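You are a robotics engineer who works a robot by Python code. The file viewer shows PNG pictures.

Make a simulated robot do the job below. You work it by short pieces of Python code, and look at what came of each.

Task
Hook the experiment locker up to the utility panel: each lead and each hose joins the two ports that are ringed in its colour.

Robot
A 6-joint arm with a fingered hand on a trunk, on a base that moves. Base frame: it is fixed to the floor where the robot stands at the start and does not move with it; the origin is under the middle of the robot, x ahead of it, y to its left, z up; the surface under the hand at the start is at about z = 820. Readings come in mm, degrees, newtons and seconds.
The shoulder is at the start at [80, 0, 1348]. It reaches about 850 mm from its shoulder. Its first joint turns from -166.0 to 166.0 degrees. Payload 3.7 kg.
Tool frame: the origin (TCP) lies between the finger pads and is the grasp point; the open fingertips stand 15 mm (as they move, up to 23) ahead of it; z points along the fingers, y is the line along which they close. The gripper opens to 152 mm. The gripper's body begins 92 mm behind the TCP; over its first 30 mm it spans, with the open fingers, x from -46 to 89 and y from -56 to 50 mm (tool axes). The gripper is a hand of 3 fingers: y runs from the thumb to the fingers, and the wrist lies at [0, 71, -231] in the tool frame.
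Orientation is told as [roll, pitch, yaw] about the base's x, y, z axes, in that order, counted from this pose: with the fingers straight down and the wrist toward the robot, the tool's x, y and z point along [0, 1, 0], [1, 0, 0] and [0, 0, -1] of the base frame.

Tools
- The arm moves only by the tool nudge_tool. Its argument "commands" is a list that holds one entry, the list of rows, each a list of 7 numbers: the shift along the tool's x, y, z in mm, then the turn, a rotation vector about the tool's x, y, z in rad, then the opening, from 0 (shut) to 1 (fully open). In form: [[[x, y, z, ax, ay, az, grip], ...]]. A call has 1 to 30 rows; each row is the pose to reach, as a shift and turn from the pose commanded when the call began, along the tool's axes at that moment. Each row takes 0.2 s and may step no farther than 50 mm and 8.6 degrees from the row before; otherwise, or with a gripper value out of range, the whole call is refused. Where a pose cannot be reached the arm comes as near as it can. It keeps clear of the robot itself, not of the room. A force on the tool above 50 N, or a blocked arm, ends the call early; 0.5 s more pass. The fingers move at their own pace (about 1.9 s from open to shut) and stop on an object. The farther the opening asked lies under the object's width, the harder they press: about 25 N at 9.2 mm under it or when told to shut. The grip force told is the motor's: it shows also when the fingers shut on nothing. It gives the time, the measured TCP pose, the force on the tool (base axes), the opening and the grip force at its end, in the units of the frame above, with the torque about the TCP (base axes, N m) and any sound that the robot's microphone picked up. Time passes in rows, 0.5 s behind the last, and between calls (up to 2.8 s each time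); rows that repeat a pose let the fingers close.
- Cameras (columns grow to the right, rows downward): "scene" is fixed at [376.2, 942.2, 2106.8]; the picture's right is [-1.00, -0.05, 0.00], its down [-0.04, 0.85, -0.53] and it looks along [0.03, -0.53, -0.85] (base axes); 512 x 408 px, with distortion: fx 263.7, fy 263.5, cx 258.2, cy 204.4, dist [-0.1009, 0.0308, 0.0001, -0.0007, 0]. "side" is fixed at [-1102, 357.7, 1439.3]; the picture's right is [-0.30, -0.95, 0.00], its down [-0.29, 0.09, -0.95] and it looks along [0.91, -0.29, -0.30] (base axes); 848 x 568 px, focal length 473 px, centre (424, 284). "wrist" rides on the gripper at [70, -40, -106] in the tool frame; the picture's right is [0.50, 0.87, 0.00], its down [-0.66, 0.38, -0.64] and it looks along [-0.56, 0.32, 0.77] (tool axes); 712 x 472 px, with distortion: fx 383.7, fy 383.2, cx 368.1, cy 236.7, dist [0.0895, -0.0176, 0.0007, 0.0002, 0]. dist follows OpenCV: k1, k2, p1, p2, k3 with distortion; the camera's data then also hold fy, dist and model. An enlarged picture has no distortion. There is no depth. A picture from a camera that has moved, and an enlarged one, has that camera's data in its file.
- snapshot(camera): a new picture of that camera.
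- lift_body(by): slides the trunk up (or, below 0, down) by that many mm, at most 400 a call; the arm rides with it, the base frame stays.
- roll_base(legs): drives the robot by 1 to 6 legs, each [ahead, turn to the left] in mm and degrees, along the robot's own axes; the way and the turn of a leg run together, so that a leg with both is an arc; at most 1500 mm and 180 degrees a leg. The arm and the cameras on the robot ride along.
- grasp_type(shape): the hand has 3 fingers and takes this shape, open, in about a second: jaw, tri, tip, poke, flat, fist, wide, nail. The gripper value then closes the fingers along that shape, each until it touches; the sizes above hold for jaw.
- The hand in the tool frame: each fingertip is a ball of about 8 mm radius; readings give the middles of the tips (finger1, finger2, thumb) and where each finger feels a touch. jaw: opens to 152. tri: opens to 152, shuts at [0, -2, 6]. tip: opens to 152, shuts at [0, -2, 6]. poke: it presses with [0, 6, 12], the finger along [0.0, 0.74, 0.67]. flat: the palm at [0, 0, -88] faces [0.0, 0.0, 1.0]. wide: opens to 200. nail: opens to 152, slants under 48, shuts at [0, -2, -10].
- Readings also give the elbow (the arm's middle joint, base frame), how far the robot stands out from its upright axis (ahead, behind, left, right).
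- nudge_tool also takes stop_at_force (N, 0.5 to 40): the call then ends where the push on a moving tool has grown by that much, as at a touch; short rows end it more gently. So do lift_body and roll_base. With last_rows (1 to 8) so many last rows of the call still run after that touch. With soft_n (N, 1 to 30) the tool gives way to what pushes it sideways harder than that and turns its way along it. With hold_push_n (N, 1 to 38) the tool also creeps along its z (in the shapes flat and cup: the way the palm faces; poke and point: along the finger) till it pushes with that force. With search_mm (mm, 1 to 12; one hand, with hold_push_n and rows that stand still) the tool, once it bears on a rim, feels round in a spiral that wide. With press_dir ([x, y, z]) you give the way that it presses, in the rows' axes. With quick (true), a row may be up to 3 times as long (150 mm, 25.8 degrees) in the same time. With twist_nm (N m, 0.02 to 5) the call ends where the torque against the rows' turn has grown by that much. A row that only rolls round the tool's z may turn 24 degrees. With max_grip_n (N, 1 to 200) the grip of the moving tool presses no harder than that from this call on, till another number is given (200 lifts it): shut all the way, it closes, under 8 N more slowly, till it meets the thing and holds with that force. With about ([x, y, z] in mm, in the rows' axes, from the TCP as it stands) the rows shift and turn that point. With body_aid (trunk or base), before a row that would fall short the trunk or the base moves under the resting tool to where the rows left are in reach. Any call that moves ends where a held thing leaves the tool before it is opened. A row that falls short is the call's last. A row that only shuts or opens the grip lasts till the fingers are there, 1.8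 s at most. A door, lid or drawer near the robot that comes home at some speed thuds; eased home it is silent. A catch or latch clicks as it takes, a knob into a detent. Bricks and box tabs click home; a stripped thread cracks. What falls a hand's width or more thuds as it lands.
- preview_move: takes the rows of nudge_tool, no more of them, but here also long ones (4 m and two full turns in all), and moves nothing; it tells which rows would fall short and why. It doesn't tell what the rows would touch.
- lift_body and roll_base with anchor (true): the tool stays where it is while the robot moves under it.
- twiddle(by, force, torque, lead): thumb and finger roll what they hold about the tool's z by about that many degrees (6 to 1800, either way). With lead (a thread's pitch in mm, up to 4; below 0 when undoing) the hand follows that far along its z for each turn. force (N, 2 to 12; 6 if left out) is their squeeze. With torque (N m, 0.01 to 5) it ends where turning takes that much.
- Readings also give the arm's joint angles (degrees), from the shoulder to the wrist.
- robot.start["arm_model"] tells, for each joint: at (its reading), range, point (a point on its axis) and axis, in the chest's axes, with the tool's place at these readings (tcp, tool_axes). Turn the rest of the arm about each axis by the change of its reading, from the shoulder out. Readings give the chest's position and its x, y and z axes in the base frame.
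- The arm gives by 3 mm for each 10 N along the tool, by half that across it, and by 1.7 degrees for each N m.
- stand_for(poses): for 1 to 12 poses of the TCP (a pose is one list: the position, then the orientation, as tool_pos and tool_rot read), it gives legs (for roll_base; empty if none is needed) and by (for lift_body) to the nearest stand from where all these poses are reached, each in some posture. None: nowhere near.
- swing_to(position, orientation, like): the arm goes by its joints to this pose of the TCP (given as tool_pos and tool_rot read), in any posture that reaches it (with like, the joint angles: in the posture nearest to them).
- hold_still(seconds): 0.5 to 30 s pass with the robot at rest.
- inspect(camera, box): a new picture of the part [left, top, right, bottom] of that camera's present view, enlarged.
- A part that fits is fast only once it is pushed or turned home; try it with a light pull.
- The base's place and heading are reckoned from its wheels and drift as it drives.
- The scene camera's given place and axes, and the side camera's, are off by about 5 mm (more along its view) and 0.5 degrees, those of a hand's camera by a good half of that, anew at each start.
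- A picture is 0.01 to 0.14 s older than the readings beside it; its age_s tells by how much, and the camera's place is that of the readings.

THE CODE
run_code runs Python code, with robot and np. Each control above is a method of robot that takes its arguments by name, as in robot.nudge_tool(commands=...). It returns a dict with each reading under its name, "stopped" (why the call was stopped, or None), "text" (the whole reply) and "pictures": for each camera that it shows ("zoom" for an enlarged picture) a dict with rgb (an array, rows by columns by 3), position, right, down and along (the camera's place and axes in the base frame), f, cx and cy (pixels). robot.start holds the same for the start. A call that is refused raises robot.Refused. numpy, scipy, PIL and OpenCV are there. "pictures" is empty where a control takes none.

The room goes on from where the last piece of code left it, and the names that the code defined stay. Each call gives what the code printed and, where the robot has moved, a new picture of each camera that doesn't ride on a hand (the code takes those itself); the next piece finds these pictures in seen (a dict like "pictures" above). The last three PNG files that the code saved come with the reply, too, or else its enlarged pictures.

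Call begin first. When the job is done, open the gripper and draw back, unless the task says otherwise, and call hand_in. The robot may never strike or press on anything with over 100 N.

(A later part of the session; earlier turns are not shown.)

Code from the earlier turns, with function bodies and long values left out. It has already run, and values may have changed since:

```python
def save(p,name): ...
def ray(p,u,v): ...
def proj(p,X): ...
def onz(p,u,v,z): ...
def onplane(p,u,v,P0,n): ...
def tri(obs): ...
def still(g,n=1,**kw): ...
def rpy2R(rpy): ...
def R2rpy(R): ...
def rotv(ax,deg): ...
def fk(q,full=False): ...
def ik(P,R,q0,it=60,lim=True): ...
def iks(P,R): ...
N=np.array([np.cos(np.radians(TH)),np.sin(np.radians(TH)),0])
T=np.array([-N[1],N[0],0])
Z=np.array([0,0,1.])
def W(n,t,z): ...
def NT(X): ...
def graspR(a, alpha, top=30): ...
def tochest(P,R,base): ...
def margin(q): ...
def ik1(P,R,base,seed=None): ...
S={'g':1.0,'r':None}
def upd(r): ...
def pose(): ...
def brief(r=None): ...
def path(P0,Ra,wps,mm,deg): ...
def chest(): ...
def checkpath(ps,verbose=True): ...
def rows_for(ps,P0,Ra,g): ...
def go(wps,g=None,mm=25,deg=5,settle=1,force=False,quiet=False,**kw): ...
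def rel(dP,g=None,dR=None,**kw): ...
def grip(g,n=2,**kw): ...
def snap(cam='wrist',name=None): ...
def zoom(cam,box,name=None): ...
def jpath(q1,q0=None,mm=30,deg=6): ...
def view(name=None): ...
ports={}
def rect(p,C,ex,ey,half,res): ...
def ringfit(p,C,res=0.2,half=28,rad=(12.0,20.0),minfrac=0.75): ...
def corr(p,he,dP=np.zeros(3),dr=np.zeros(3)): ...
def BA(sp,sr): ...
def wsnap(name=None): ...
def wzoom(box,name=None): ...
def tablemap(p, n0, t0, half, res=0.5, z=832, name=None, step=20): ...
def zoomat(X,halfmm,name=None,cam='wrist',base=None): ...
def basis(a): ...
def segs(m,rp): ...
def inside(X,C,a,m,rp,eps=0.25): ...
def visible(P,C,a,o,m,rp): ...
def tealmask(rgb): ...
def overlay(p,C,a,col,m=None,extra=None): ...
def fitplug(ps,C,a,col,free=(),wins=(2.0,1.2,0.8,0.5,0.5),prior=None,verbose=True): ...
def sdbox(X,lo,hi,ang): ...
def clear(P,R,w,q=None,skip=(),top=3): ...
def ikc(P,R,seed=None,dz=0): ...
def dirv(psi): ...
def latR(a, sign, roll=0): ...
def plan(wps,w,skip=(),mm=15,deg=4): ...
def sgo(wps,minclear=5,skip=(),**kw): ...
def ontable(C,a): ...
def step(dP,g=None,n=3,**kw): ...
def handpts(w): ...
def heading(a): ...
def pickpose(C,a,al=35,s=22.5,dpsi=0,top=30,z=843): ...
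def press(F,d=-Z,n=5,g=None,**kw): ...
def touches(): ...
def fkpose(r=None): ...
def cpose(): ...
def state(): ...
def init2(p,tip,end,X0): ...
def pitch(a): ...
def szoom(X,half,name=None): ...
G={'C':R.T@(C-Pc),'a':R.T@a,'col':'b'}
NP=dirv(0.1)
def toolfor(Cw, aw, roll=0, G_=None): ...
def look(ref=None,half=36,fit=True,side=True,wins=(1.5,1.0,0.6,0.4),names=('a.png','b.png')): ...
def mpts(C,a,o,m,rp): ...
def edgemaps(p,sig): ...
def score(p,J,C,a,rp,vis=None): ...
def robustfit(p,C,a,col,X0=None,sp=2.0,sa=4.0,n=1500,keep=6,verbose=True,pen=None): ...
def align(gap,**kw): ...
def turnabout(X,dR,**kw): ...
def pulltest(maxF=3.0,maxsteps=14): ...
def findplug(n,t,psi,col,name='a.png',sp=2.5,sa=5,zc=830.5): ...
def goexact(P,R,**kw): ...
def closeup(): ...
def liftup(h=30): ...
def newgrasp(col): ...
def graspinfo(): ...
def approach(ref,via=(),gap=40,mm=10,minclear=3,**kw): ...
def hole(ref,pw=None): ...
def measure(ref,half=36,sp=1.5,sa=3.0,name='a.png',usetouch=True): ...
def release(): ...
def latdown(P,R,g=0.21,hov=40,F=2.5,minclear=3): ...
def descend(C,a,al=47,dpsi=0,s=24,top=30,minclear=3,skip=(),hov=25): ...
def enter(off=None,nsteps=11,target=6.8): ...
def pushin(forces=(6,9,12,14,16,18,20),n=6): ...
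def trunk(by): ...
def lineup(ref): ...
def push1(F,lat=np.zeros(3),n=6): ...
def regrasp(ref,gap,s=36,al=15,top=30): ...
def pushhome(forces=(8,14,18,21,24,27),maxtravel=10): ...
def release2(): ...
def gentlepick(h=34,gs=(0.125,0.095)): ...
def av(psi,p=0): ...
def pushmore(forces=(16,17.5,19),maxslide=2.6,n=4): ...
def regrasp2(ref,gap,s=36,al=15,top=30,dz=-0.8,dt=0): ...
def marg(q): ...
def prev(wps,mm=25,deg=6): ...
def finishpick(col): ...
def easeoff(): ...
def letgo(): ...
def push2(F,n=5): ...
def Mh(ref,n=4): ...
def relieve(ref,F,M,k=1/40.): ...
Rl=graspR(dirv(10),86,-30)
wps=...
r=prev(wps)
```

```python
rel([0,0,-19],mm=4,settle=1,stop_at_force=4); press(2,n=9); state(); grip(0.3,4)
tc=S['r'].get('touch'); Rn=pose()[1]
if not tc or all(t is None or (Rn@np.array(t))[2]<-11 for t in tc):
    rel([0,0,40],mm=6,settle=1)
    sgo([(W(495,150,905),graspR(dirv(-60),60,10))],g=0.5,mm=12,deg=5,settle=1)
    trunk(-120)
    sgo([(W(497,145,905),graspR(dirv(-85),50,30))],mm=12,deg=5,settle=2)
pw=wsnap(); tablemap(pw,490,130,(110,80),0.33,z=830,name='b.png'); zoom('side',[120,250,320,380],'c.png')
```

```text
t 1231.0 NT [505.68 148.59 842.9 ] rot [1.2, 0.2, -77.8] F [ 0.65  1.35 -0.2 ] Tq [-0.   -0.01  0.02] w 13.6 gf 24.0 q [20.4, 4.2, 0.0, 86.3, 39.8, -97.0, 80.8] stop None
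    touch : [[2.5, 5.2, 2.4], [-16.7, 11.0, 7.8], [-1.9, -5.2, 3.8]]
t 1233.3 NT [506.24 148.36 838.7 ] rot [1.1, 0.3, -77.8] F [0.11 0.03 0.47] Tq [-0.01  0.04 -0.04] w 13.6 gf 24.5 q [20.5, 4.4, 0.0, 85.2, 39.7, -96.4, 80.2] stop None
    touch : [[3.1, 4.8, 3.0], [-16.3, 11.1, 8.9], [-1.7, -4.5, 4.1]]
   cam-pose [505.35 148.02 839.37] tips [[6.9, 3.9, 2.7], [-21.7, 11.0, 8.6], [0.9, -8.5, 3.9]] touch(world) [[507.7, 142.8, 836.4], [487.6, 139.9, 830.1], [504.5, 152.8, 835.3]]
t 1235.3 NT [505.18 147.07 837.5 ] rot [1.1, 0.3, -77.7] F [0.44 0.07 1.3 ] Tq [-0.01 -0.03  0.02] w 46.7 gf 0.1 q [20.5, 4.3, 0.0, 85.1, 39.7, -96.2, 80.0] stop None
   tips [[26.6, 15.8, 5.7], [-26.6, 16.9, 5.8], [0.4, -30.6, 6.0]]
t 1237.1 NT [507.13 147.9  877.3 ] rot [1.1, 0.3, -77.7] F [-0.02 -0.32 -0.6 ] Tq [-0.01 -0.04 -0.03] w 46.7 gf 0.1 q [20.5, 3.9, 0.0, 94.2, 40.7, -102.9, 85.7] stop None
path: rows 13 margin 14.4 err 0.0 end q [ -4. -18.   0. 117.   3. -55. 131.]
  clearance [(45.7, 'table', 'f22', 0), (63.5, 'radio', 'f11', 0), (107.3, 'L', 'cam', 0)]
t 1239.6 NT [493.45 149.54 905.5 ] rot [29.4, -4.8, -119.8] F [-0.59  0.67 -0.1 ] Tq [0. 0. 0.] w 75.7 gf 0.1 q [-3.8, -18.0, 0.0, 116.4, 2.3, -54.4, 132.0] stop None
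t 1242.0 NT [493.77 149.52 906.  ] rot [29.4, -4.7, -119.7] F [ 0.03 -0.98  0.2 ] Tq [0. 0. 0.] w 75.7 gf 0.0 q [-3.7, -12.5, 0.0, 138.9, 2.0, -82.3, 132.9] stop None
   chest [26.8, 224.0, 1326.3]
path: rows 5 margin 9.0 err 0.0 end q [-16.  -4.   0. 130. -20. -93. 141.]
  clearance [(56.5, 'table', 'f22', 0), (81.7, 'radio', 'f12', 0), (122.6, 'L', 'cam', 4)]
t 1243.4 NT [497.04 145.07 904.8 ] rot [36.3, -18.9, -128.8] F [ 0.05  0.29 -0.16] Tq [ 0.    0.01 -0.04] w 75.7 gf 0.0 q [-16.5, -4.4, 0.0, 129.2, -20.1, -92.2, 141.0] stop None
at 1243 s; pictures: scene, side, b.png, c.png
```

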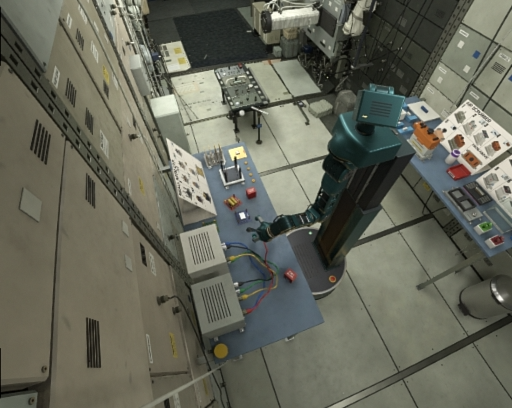

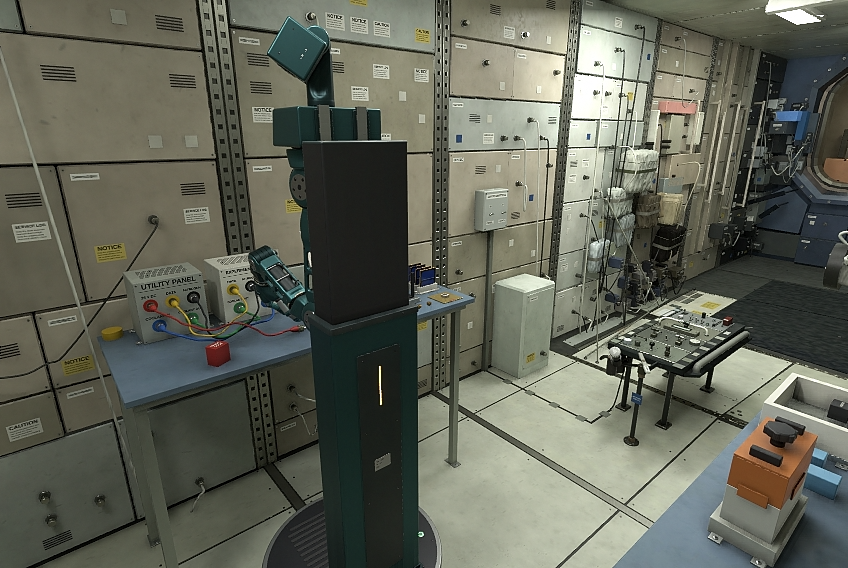

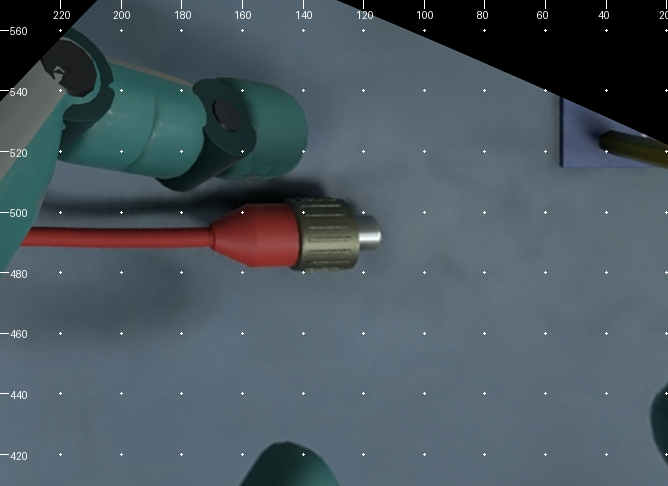

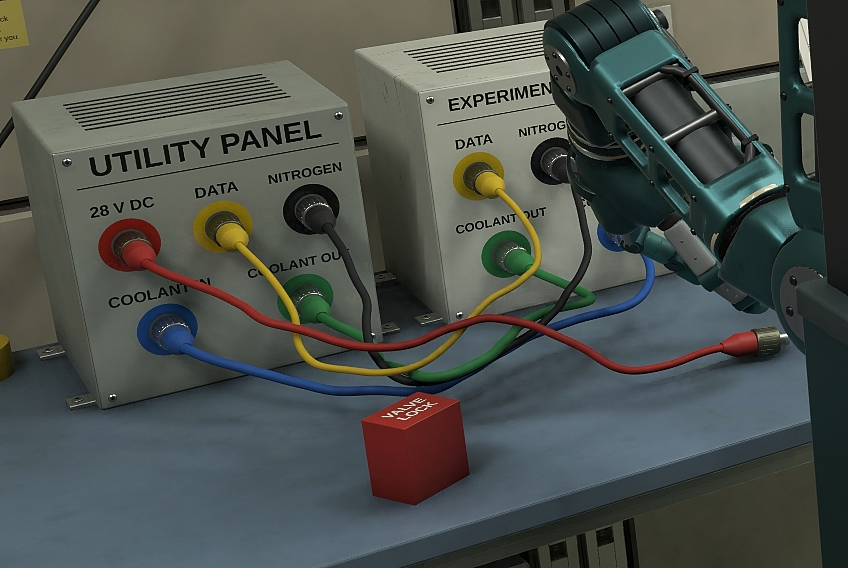

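```python
Cr,ar,_=findplug(493,125,-89,'r',name='c.png')
descend(Cr,ar,s=25)
grip(0.178,3); press(6,n=4); state(); grip(0.157,3); state()
if S['r']['grip_force']<1.5: press(5,n=3); grip(0.136,3); state()
zoomat(Cr-20*ar,40,'b.png')
finishpick('r')
```

```text
plug r [492.86 126.35 829.48] heading -90.7 pitch -5.0
t 1245.3 NT [497.3  145.18 904.6 ] rot [36.3, -18.8, -128.7] F [-0.01 -0.27 -0.05] Tq [0.01 0.03 0.  ] w 29.7 gf 0.1 q [-16.4, -4.5, 0.0, 129.2, -20.0, -92.1, 141.0] stop None
   tips [[21.1, 11.2, 5.7], [-20.4, 11.0, 6.3], [-0.7, -22.1, 6.4]]
path: rows 5 margin 18.4 err 0.0 end q [-21.  -5.   0. 116. -28. -83. 154.]
  clearance [(69.1, 'radio', 'f12', 4), (122.1, 'L', 'cam', 2), (130.2, 'cube', 'palm', 4)]
t 1248.2 NT [491.23 151.52 847.2 ] rot [38.6, -20.4, -135.6] F [-0.18  0.25  0.14] Tq [-0.02 -0.02  0.  ] w 29.9 gf 0.2 q [-20.7, -5.5, 0.0, 115.8, -27.6, -83.3, 153.6] stop None
t 1250.1 NT [492.85 152.05 841.6 ] rot [38.8, -20.0, -135.7] F [ 0.72 -0.1   1.85] Tq [ 0.02 -0.14  0.01] w 29.2 gf 0.1 q [-20.7, -5.8, 0.0, 114.8, -27.8, -81.7, 154.4] stop None
    touch : [None, None, [-5.1, -23.3, 15.0]]
t 1251.1 NT [492.81 151.96 841.7 ] rot [38.8, -20.0, -135.7] F [0.94 1.16 4.56] Tq [ 0.01 -0.11 -0.01] w 29.7 gf 0.1 q [-20.6, -5.7, 0.0, 114.8, -27.7, -81.8, 154.3] stop None
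    touch : [None, None, [-4.3, -23.4, 14.5]]
   cam-pose [493.69 151.62 841.95] tips [[20.4, 11.7, 5.5], [-20.8, 12.5, 6.6], [-0.4, -23.0, 6.1]] touch(world) [None, None, [511.8, 152.8, 820.8]]
t 1252.2 NT [492.23 150.25 842.  ] rot [38.8, -20.2, -135.7] F [0.3  0.02 2.83] Tq [-0.01 -0.06 -0.01] w 26.3 gf 0.1 q [-20.7, -5.8, 0.0, 114.7, -27.8, -81.9, 154.3] stop None
    touch : [None, None, [-5.1, -21.9, 15.3]]
   tips [[19.5, 11.7, 6.5], [-18.6, 10.9, 5.9], [0.3, -20.9, 5.6]]
t 1253.2 NT [492.39 150.4  841.9 ] rot [38.8, -20.2, -135.8] F [-0.3  -0.44  4.84] Tq [-0.02 -0.07 -0.02] w 26.1 gf 0.0 q [-20.7, -5.8, 0.0, 114.6, -27.8, -81.8, 154.4] stop None
    touch : [None, None, [-5.1, -22.0, 14.7]]
   cam-pose [491.39 151.72 841.64] tips [[19.5, 11.7, 6.5], [-18.6, 10.9, 5.9], [0.2, -20.3, 5.5]] touch(world) [None, None, [507.8, 152.8, 820.3]]
t 1254.4 NT [492.59 151.94 839.7 ] rot [38.8, -20.2, -135.8] F [ 0.06 -0.48  4.02] Tq [ 0.01 -0.01 -0.02] w 24.3 gf 2.9 q [-20.8, -5.8, 0.0, 114.4, -27.9, -81.7, 154.5] stop None
    touch : [[12.1, 7.2, 11.4], [-12.5, 4.9, 4.2], [-2.8, -15.8, 10.4]]
   tips [[16.8, 9.0, 4.8], [-17.3, 10.2, 6.4], [0.4, -18.9, 4.6]]
   cam-pose [492.93 152.61 840.94] tips [[16.8, 9.0, 4.8], [-17.3, 10.2, 6.4], [0.4, -18.9, 4.6]] touch(world) [[492.5, 134.5, 842.2], [482.4, 156.0, 832.2], [505.1, 152.9, 826.2]]
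t 1256.2 NT [493.07 152.6  850.7 ] rot [38.7, -20.2, -135.7] F [ 0.08 -0.42 -0.35] Tq [ 0.04 -0.01  0.02] w 22.2 gf 0.1 q [-20.7, -5.4, 0.0, 116.4, -27.5, -83.8, 153.3] stop None
    touch : [None, [-11.8, 5.4, 5.3], [-1.6, -12.3, 4.7]]
   cam-pose [493.41 151.51 851.22] tips [[15.8, 9.7, 5.4], [-18.7, 9.2, 5.6], [0.0, -19.0, 5.5]] touch(world) [None, [482.8, 153.5, 842.3], [503.2, 153.7, 842.6]]
t 1257.3 NT [493.03 152.51 850.6 ] rot [38.7, -20.3, -135.7] F [-0.31 -0.12 -0.45] Tq [ 0.04 -0.01  0.01] w 21.0 gf 2.6 q [-20.7, -5.4, 0.0, 116.4, -27.5, -83.8, 153.3] stop None
    touch : [[6.2, 4.0, 8.5], [-11.6, 5.1, 5.0], [-1.5, -12.1, 4.9]]
   tips [[12.9, 6.8, 4.4], [-16.3, 9.3, 6.1], [-0.9, -17.8, 6.3]]
   cam-pose [493.24 151.44 851.26] tips [[12.9, 6.8, 4.4], [-16.3, 9.3, 6.1], [-0.9, -17.8, 6.3]] touch(world) [[492.7, 140.3, 850.1], [483.0, 153.6, 842.6], [502.9, 153.4, 842.6]]
t 1259.0 NT [491.32 152.56 859.1 ] rot [38.7, -20.3, -135.7] F [-0.17 -0.35 -0.15] Tq [0.   0.01 0.  ] w 20.7 gf 1.0 q [-20.7, -5.1, 0.0, 117.8, -27.5, -85.3, 152.5] stop None
    touch : [None, [-11.8, 4.6, 5.0], [-1.7, -11.9, 5.1]]
t 1260.1 NT [491.32 152.56 859.1 ] rot [38.7, -20.3, -135.7] F [-0.1  -0.21 -0.36] Tq [0.02 0.03 0.02] w 21.2 gf 8.3 q [-20.7, -5.1, 0.0, 117.8, -27.5, -85.3, 152.5] stop None
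    touch : [[6.7, 3.9, 7.3], [-12.4, 5.4, 4.8], [-1.4, -12.3, 4.9]]
   tips [[12.1, 7.7, 4.3], [-16.8, 8.5, 6.3], [0.0, -18.1, 6.1]]
   cam-pose [492.19 152.3  856.96] tips [[12.1, 7.7, 4.3], [-16.8, 8.5, 6.3], [0.0, -18.1, 6.1]] touch(world) [[492.0, 141.7, 856.9], [481.3, 155.0, 848.0], [502.1, 154.2, 848.3]]
   in hand [ 3.68  6.72 35.44] [0.37 0.26 0.89] changed [-2.82  3.42  6.44] 13.4 deg heading -93.4 pitch -20.4
   in hand [ 4.09  6.37 34.33] [0.36 0.26 0.9 ] changed [ 0.41 -0.35 -1.11] 0.3 deg heading -93.3 pitch -20.7
   alpha 26.4 contacts (s,up,side) [[23.9, 13.0, 2.2], [32.7, -0.3, -8.7], [33.1, 0.7, 12.1]] TCP [33.9  9.2  1.9]
at 1260 s; pictures: scene, side, c.png, b.png, a.png
```

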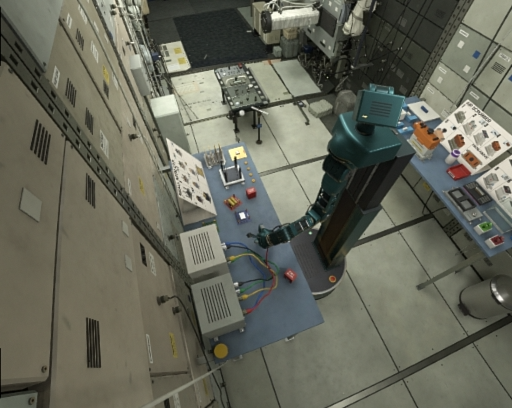

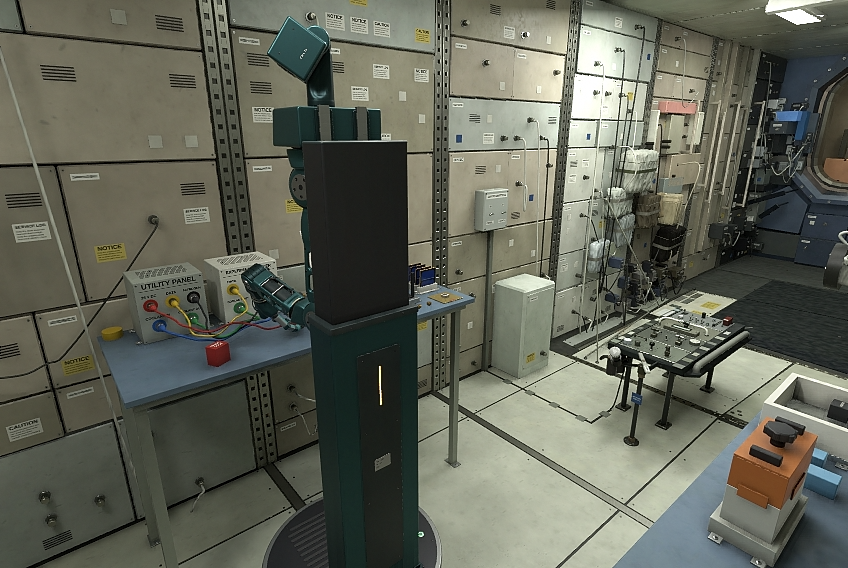

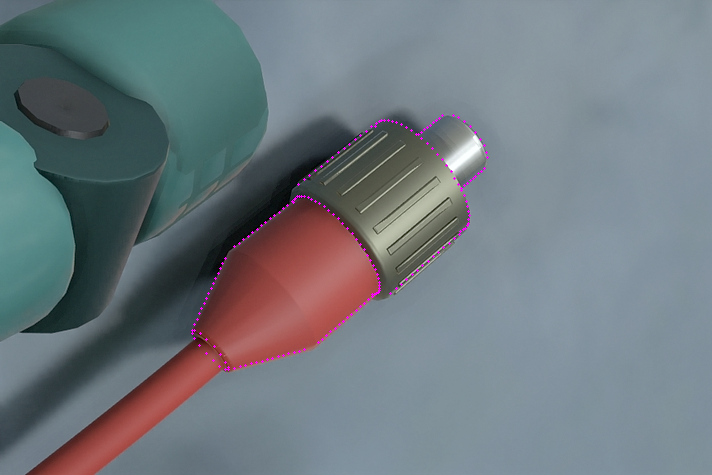

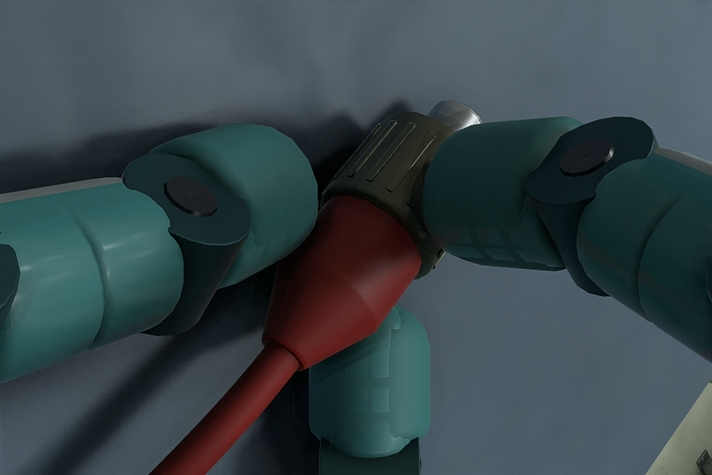

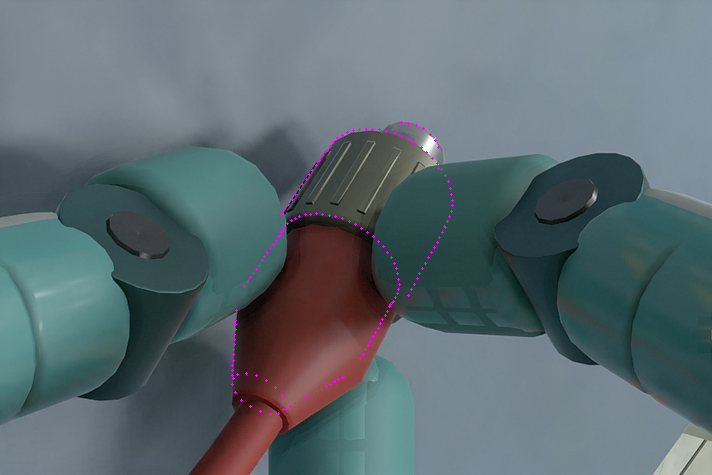

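```python
grip(0.09,3)
G['C']=np.array([6.0,4.5,28.]); G['a']=np.array([0.36,0.22,0.9]); G['a']/=np.linalg.norm(G['a'])
measure(None,sp=2.5,sa=6); measure(None,sp=1.0,sa=2); graspinfo()
```

```text
t 1261.2 NT [491.32 152.56 859.1 ] rot [38.7, -20.3, -135.7] F [-0.03 -0.02 -0.4 ] Tq [ 0.    0.03 -0.01] w 20.7 gf 13.4 q [-20.7, -5.1, 0.0, 117.8, -27.5, -85.3, 152.5] stop None
    touch : [[7.4, 4.0, 7.4], [-12.6, 4.5, 4.9], [-0.8, -11.5, 4.4]]
   tips [[12.1, 7.7, 4.3], [-16.8, 8.5, 6.3], [0.0, -17.3, 5.1]]
   in hand [ 4.61  5.4  31.67] [0.38 0.22 0.9 ] changed [-1.39  0.9   3.67] 1.2 deg heading -90.6 pitch -21.0
   in hand [ 4.68  5.34 31.53] [0.38 0.21 0.9 ] changed [ 0.07 -0.07 -0.14] 0.1 deg heading -90.6 pitch -21.1
   alpha 25.9 contacts (s,up,side) [[20.9, 12.1, 2.6], [30.7, -2.2, -7.8], [30.1, 0.0, 12.0]] TCP [31.3  7.7  2.4]
at 1261 s; pictures: scene, side, a.png
```

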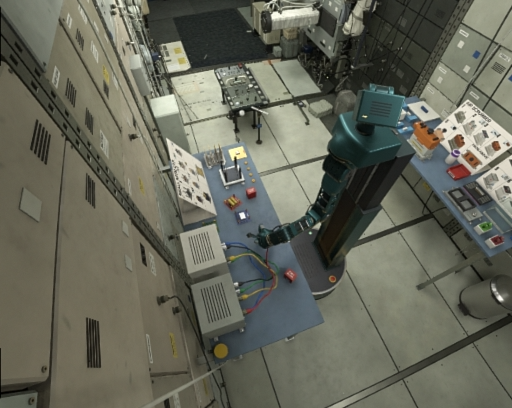

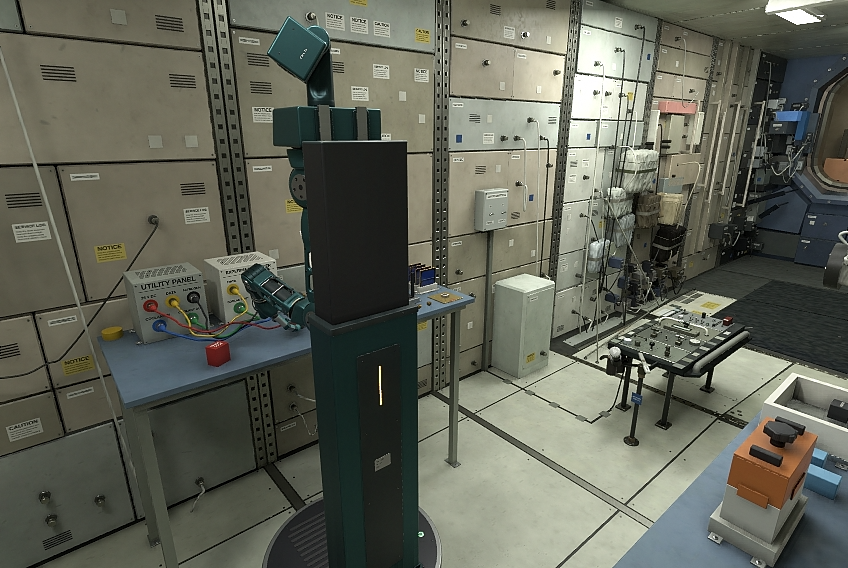

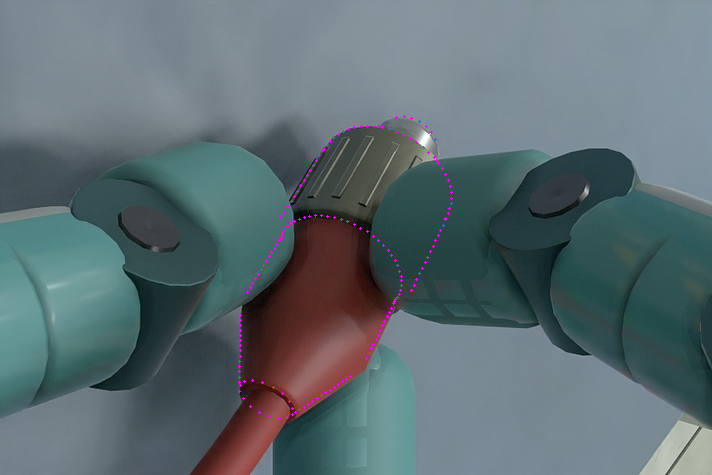

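```python
wps=[toolfor(W(520,130,895),av(-82,-10)),toolfor(W(590,130,960),av(-55,0)),toolfor(W(650,142,960),av(-18,0))]
r=prev(wps)
if r['text'].startswith('every'):
  sgo(wps,mm=10,deg=3,settle=2,stop_at_force=4); print(S['r']['fingertips'])
  if not S['r']['stopped']:
    measure(None,sp=2,sa=6); graspinfo()
    approach('Lr',gap=24); measure('Lr'); align(12.5); measure('Lr',sp=1,sa=2); graspinfo(); zoomat(ports['Lr']-6*NP,18,'b.png')
zoom('scene',[222,215,322,325],'c.png')
```

```text
15 every row is in reach
fingertips at the last pose, as now bent (base frame): [[529.0, 375.0, 978.0], [522.0, 359.0, 957.0], [519.0, 389.0, 958.0]]
path: rows 22 margin 13.5 err 0.0 end q [  9.  -6.   0. 131.  29. -81.  55.]
  clearance [(31.0, 'table', 'th2', 0), (65.7, 'L', 'f12', 21), (79.8, 'radio', 'f12', 0)]
t 1270.8 NT [621.89 152.98 966.8 ] rot [60.9, -26.8, -72.3] F [ 0.32  0.1  -0.41] Tq [-0.01  0.05 -0.06] w 20.7 gf 13.2 q [9.0, -6.5, 0.0, 130.2, 28.6, -79.9, 54.5] stop None
    touch : [[7.0, 4.3, 6.9], [-11.8, 3.9, 5.1], [-1.3, -12.9, 5.1]]
[[11.5, 6.5, 5.0], [-15.2, 8.6, 4.3], [0.0, -17.3, 5.1]]
   in hand [ 3.37  5.13 32.72] [0.33 0.2  0.92] changed [-1.31 -0.2   1.19] 3.6 deg heading -18.9 pitch -3.3
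   alpha 22.5 contacts (s,up,side) [[22.8, 12.4, 2.3], [30.7, -2.2, -6.8], [30.6, -1.5, 13.0]] TCP [32.4  7.4  2.4]
path: rows 7 margin 18.5 err 0.0 end q [ 21.   4.   0. 113.  48. -88.  28.]
  clearance [(92.6, 'comp', 'f21', 6), (93.7, 'radio', 'f20', 4), (107.1, 'table', 'f21', 6)]
path: rows 5 margin 18.5 err 0.0 end q [ 22.   1.   0. 117.  48. -90.  28.]
  clearance [(35.7, 'L', 'f12', 4), (93.7, 'radio', 'f20', 4), (101.6, 'comp', 'f21', 4), (115.5, 'table', 'f21', 2)]
t 1273.3 NT [653.83 148.48 951.4 ] rot [64.4, -27.2, -54.5] F [-0.05  0.31 -0.33] Tq [ 0.03 -0.   -0.04] w 21.3 gf 14.6 q [22.2, 0.8, 0.0, 116.0, 48.5, -89.6, 26.9] stop None
    touch : [[7.4, 4.0, 7.3], [-11.7, 5.8, 4.5], [-1.0, -12.2, 3.7]]
   in hand [ 3.01  5.07 32.03] [0.29 0.2  0.94] changed [-0.37 -0.07 -0.69] 2.0 deg heading -0.4 pitch -2.0
   ring off [-1.39  0.71  2.18] radii [12.16 20.2 ] frac 0.71
   tip-hole (n,t,z) [-12.01  -0.63   0.41] collar gap 22.6
t 1275.0 NT [664.04 148.13 950.  ] rot [66.6, -27.9, -55.1] F [-0.02  0.16 -0.23] Tq [ 0.   -0.02 -0.02] w 21.1 gf 14.5 q [21.8, 1.4, 0.0, 113.4, 49.2, -86.8, 24.1] stop None
    touch : [[6.4, 4.0, 5.8], [-11.5, 5.7, 5.2], [-0.9, -11.7, 4.0]]
   in hand [ 2.48  4.91 32.15] [0.29 0.2  0.94] changed [-0.53 -0.16  0.12] 0.3 deg heading -0.1 pitch -0.2
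   ring off [-1.91  1.13  1.94] radii [12.24 20.3 ] frac 0.64
   tip-hole (n,t,z) [-0.55 -0.5  -0.36] collar gap 11.1
   alpha 20.4 contacts (s,up,side) [[23.7, 11.9, 2.0], [29.1, -1.7, -8.4], [30.6, -0.6, 11.9]] TCP [31.8  6.9  2.1]
at 1275 s; pictures: scene, side, a.png, b.png, c.png
```

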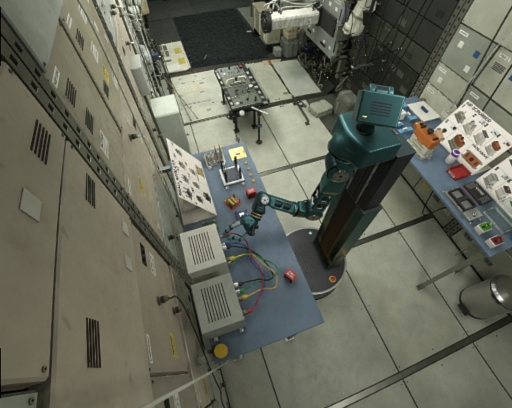

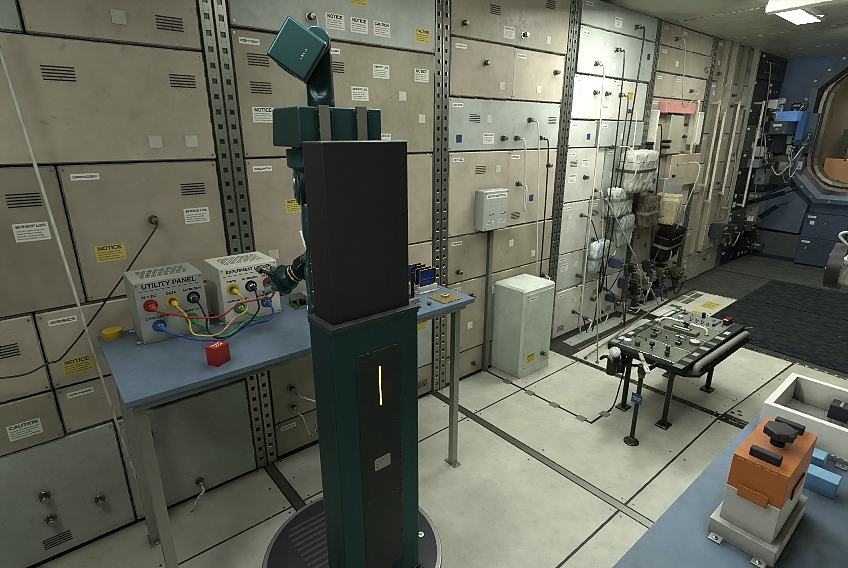

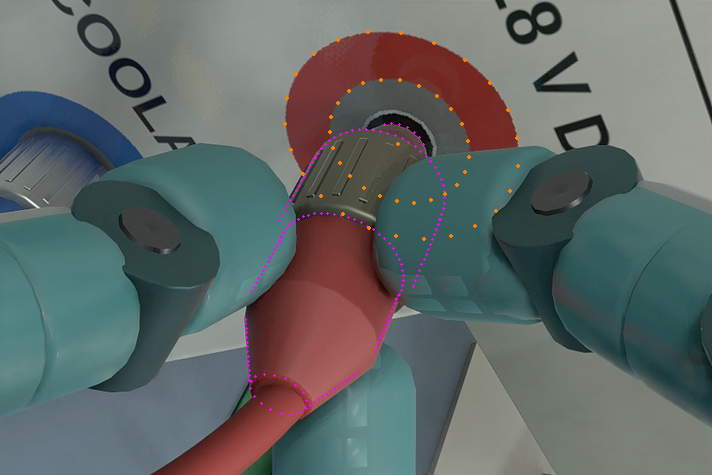

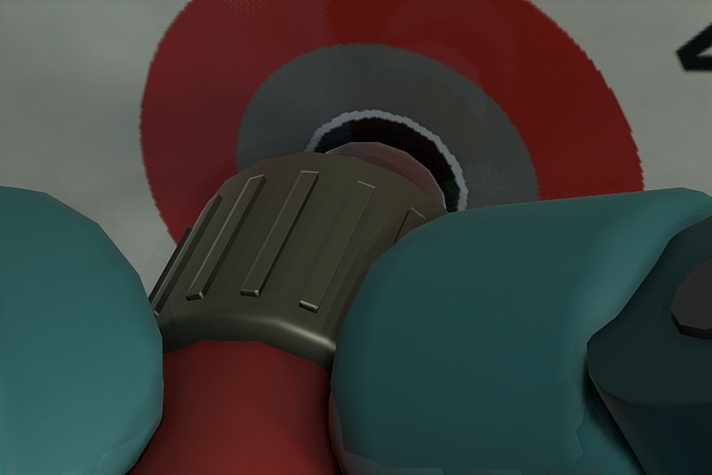

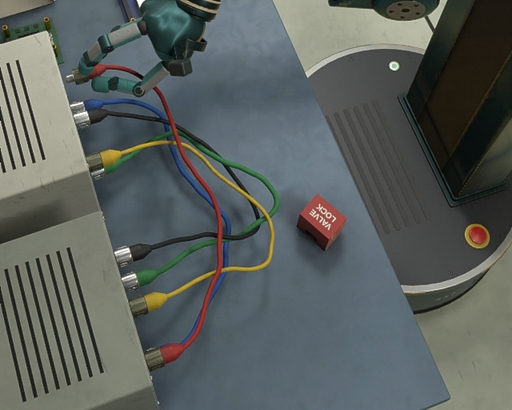

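```python
enter(off=0.0*Z); brief(); measure('Lr',sp=1.2,sa=4); zoomat(ports['Lr']-8*NP,20,'b.png')
zoomat(ports['Lr']-20*NP,40,'c.png',cam='scene')
```

```text
F [-0.14  0.39 -0.14] gap~12.4 cmd 10.0 gf 14.7 
   F [-0.04  0.03 -0.49] gap~8.9 cmd 9.2 gf 14.9 
   F [ 0.15  0.29 -0.15] gap~9.0 cmd 8.4 gf 15.5 
   F [-0.04  0.27 -0.23] gap~9.1 cmd 7.6 gf 15.4 
   F [ 0.4   0.39 -0.25] gap~8.9 cmd 6.8 gf 14.7 
   F [-0.33  0.33 -0.54] gap~8.4 cmd 6.0 gf 15.0 
   F [-0.93  0.12 -0.52] gap~7.9 cmd 5.2 gf 14.9 
t 1284.0 NT [667.54 148.77 951.7 ] rot [66.6, -27.8, -55.1] F [-0.93  0.12 -0.52] Tq [-0.03  0.07 -0.01] w 21.8 gf 14.9 q [21.4, 2.2, 0.0, 112.7, 49.0, -86.6, 24.4] stop None
    touch : [[7.3, 3.6, 6.3], [-11.0, 4.9, 5.5], [-1.0, -11.6, 4.2]]
   in hand [ 2.15  4.68 32.16] [0.26 0.18 0.95] changed [-0.34 -0.23  0.02] 1.8 deg heading 0.1 pitch -2.0
   ring off [-2.71 -0.21  1.47] radii [12.26 20.44] frac 0.66
   tip-hole (n,t,z) [3.33 0.25 0.03] collar gap 7.3
at 1284 s; pictures: scene, side, a.png, b.png, c.png
```

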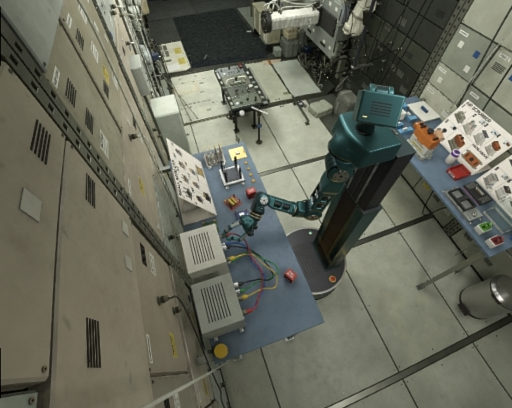

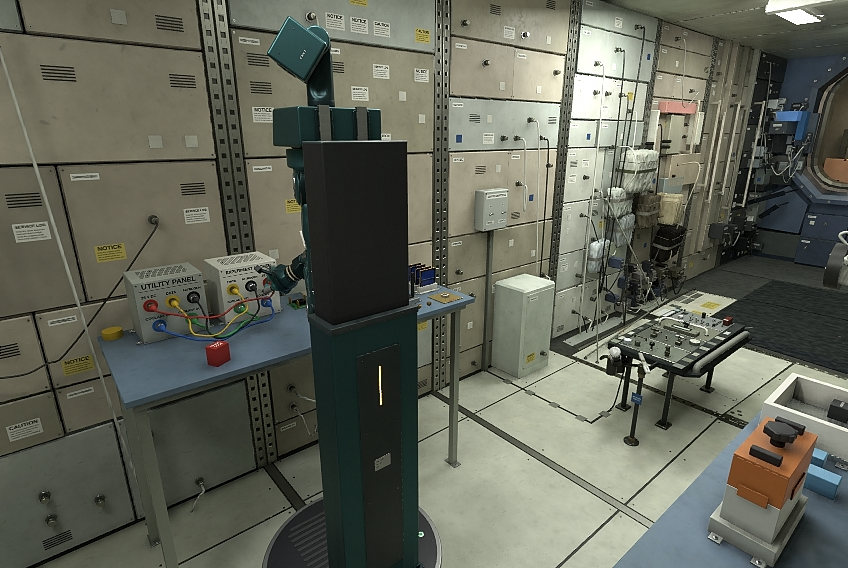

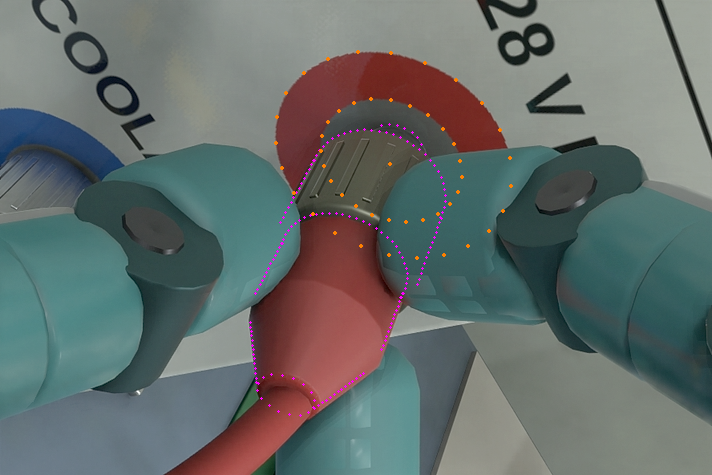

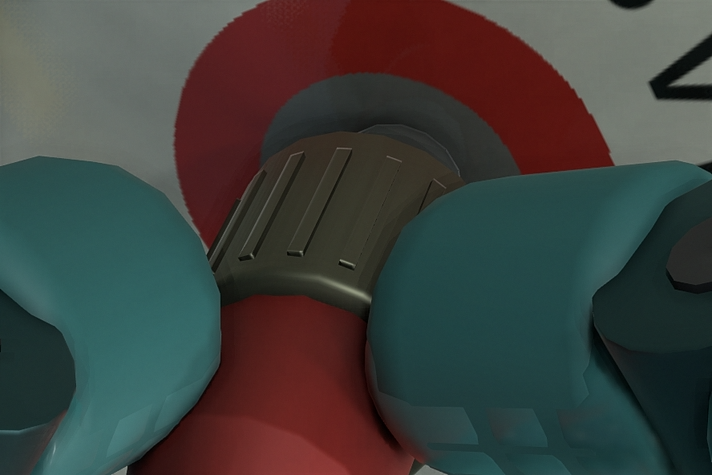

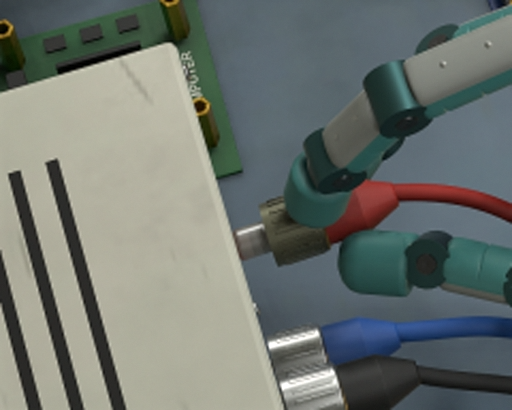

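```python
step(-1.2*NP); r=step(-1.3*Z-0.4*T); brief(); zoomat(ports['Lr']-4*NP,14,'a.png')
for i in range(3):
    r=step(0.8*NP); print('   F',NT(r['mean force']),NT(cpose()[0]))
zoomat(ports['Lr']-4*NP,14,'b.png'); zoomat(ports['Lr']-20*NP,40,'c.png',cam='scene')
```

```text
t 1286.2 NT [667.49 147.06 949.2 ] rot [66.6, -27.8, -55.1] F [ 0.45  0.2  -0.36] Tq [-0.01  0.   -0.02] w 21.6 gf 14.8 q [21.6, 1.9, 0.0, 112.7, 49.1, -86.5, 24.1] stop None
    touch : [[7.1, 4.5, 6.3], [-10.8, 5.6, 5.2], [-1.2, -11.7, 4.3]]
   F [ 0.07  0.03 -0.19] [669.14 147.9  949.48]
   F [ 0.03  0.14 -0.65] [669.14 147.9  949.48]
   F [-0.42 -0.18 -0.72] [670.48 147.28 950.13]
at 1289 s; pictures: scene, side, a.png, b.png, c.png
```

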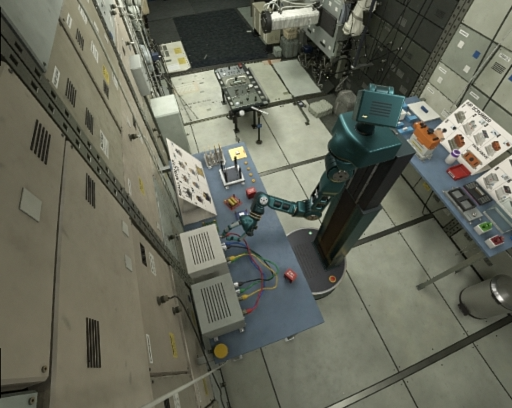

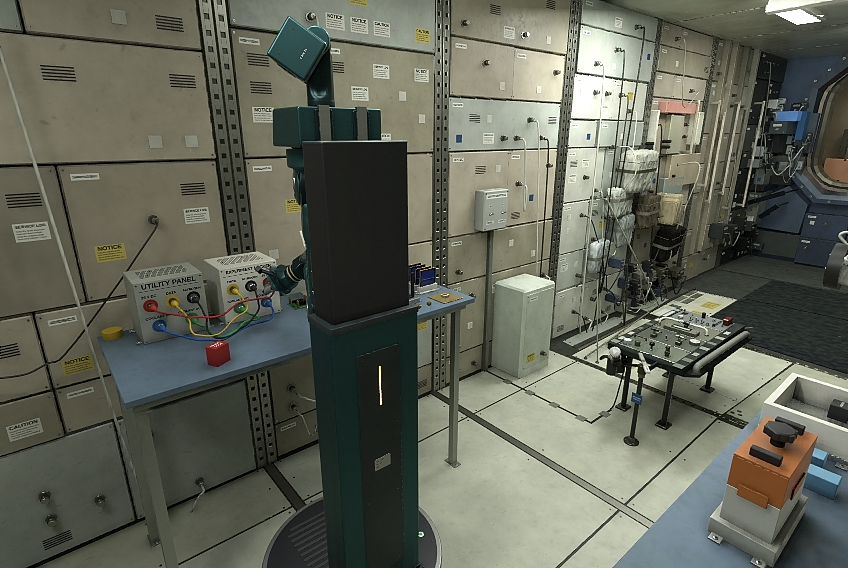

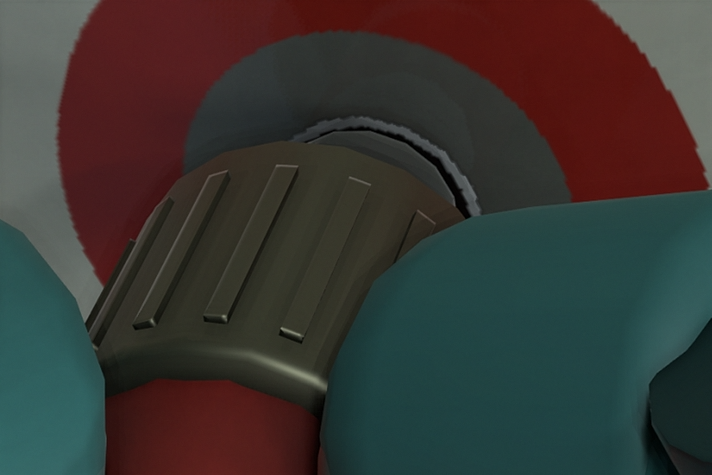

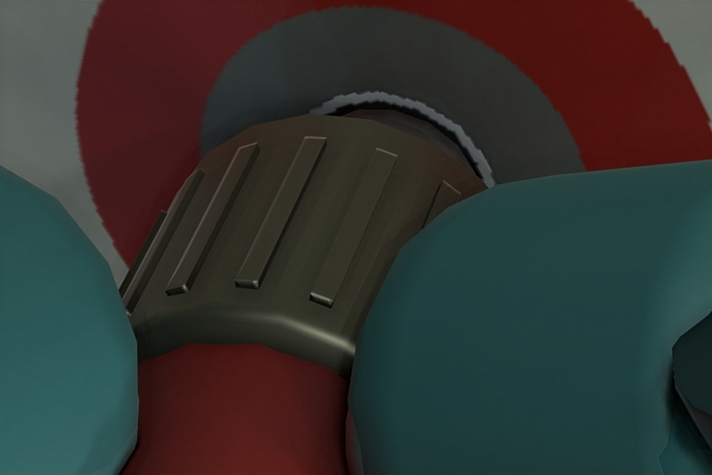

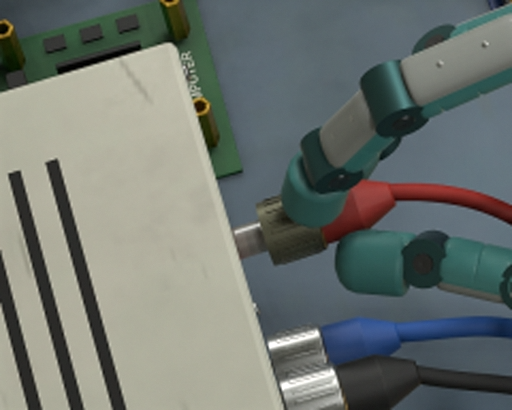

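```python
turnabout(ports['Lr'],rotv(np.cross(NP,Z),1.5))
for F_ in (4,7,10):
    r=push2(F_)
    if r['stopped'] or r.get('heard'): break
measure('Lr',sp=1.2,sa=4); zoomat(ports['Lr']-20*NP,40,'c.png',cam='scene'); F,M=Mh('Lr',3)
```

```text
t 1290.8 NT [669.94 145.64 948.6 ] rot [68.1, -28.2, -56.1] F [-0.3  -0.07 -0.45] Tq [ 0.04  0.01 -0.01] w 21.6 gf 14.9 q [21.7, 1.6, 0.0, 111.8, 49.7, -84.7, 22.3] stop None
    touch : [[6.3, 3.6, 6.0], [-11.7, 4.9, 5.6], [-1.4, -11.6, 4.8]]
   push 4 F [-2.39 -0.22 -0.43] TCP [672.37 147.14 949.77] gf 21.8 heard None 
       [[7.4, 3.4, 6.1], [-11.6, 4.8, 4.8], [-1.3, -12.3, 4.2]]
   push 7 F [-4.59 -0.53 -0.34] TCP [673.28 146.98 948.27] gf 21.5 heard None 
       [[7.5, 4.3, 4.9], [-11.2, 5.3, 4.8], [-0.8, -12.0, 4.9]]
   push 10 F [-7.16 -0.5  -0.33] TCP [675.56 147.57 949.17] gf 22.4 heard None 
       [[6.4, 3.8, 4.6], [-10.8, 4.9, 4.3], [-1.0, -10.4, 4.1]]
   in hand [ 1.76  4.71 31.41] [0.25 0.18 0.95] changed [-0.39  0.02 -0.75] 0.7 deg heading -0.8 pitch -1.2
   ring off [-0.38  0.81  0.95] radii [11.99 20.06] frac 0.58
   tip-hole (n,t,z) [ 7.42 -1.06 -0.74] collar gap 3.2
   F [-7.61 -0.41 -0.07] Tq [ -4.  34. -83.] lever [35.96 -1.21 -5.47] M at port [ -2. -10. -59.]
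at 1297 s; pictures: scene, side, a.png, c.png
```

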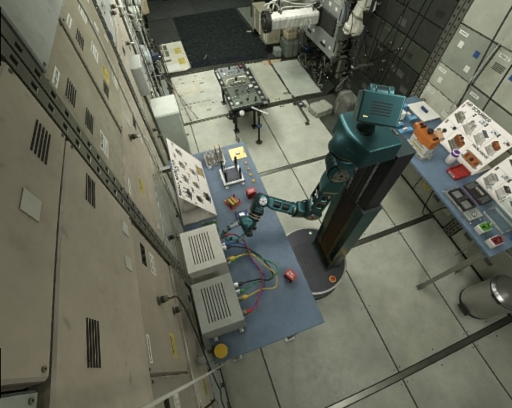

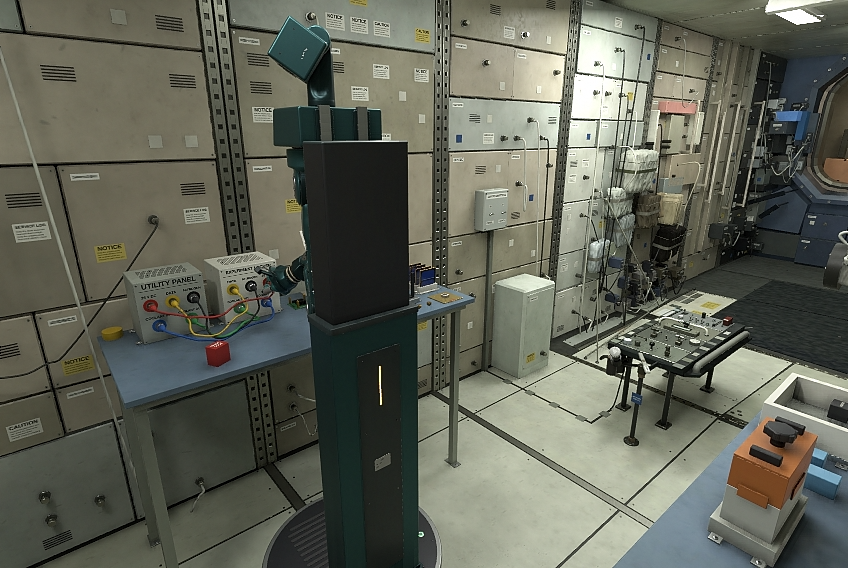

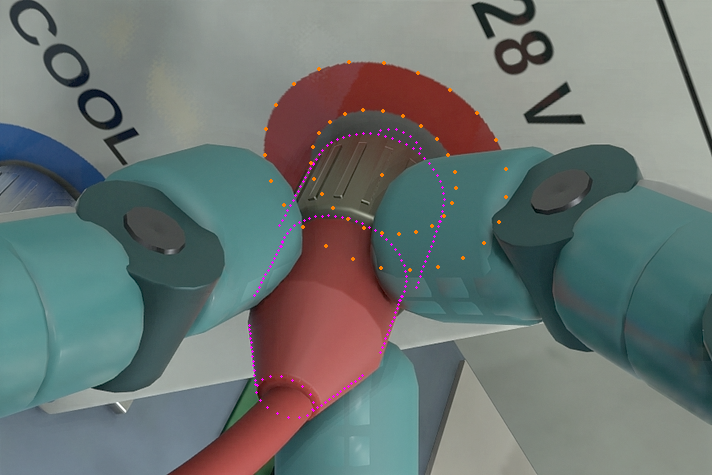

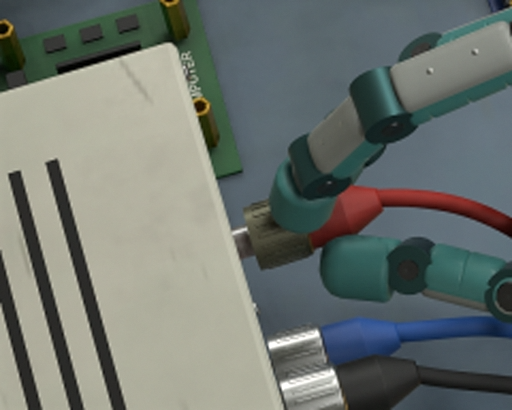

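```python
relieve('Lr',F,M)
n0=cpose()[0]@NP
for F_ in (13,16,18.5,21):
    r=push1(F_,np.zeros(3),n=5); tc=r.get('touch'); print('      ',tc)
    if r['stopped'] or r.get('heard') or cpose()[0]@NP-n0>5 or tc is None or any(t is None for t in tc) or abs(r['mean force'][2])>2.5: break
zoomat(ports['Lr']-20*NP,36,'b.png'); zoomat(ports['Lr']-20*NP,40,'c.png',cam='scene')
```

```text
t 1298.1 NT [675.46 146.75 947.7 ] rot [68.5, -27.9, -57.4] F [-9.15 -0.48 -0.02] Tq [-0.    0.04 -0.08] w 22.1 gf 22.7 q [20.4, 1.9, 0.0, 110.8, 49.0, -82.3, 23.3] stop None
    touch : [[7.1, 3.8, 5.4], [-10.7, 5.8, 4.5], [-0.7, -10.6, 4.1]]
   push 13 F [-11.4   -0.29  -0.03] TCP [675.79 148.17 948.62] gf 22.5 heard None 
       [[6.7, 4.2, 5.4], [-11.2, 5.3, 4.3], [-0.8, -11.5, 4.3]]
   push 16 F [-14.25  -0.46   0.06] TCP [676.44 148.93 949.13] gf 24.7 heard None 
       [[6.8, 4.1, 5.6], [-12.3, 5.0, 4.0], [-0.6, -11.0, 4.9]]
   push 18.5 F [-16.47  -0.53   0.3 ] TCP [677.33 147.98 949.02] gf 24.7 heard None 
       [[7.2, 4.4, 5.0], [-12.2, 5.9, 4.1], [-1.4, -10.6, 3.5]]
   push 21 F [-17.19  -0.86  -0.36] TCP [681.52 147.68 948.92] gf 25.8 heard snap 
       [[6.0, 3.8, 5.8], [-11.7, 5.7, 3.3], [-1.6, -11.9, 4.1]]
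at 1304 s; pictures: scene, side, b.png, c.png
```

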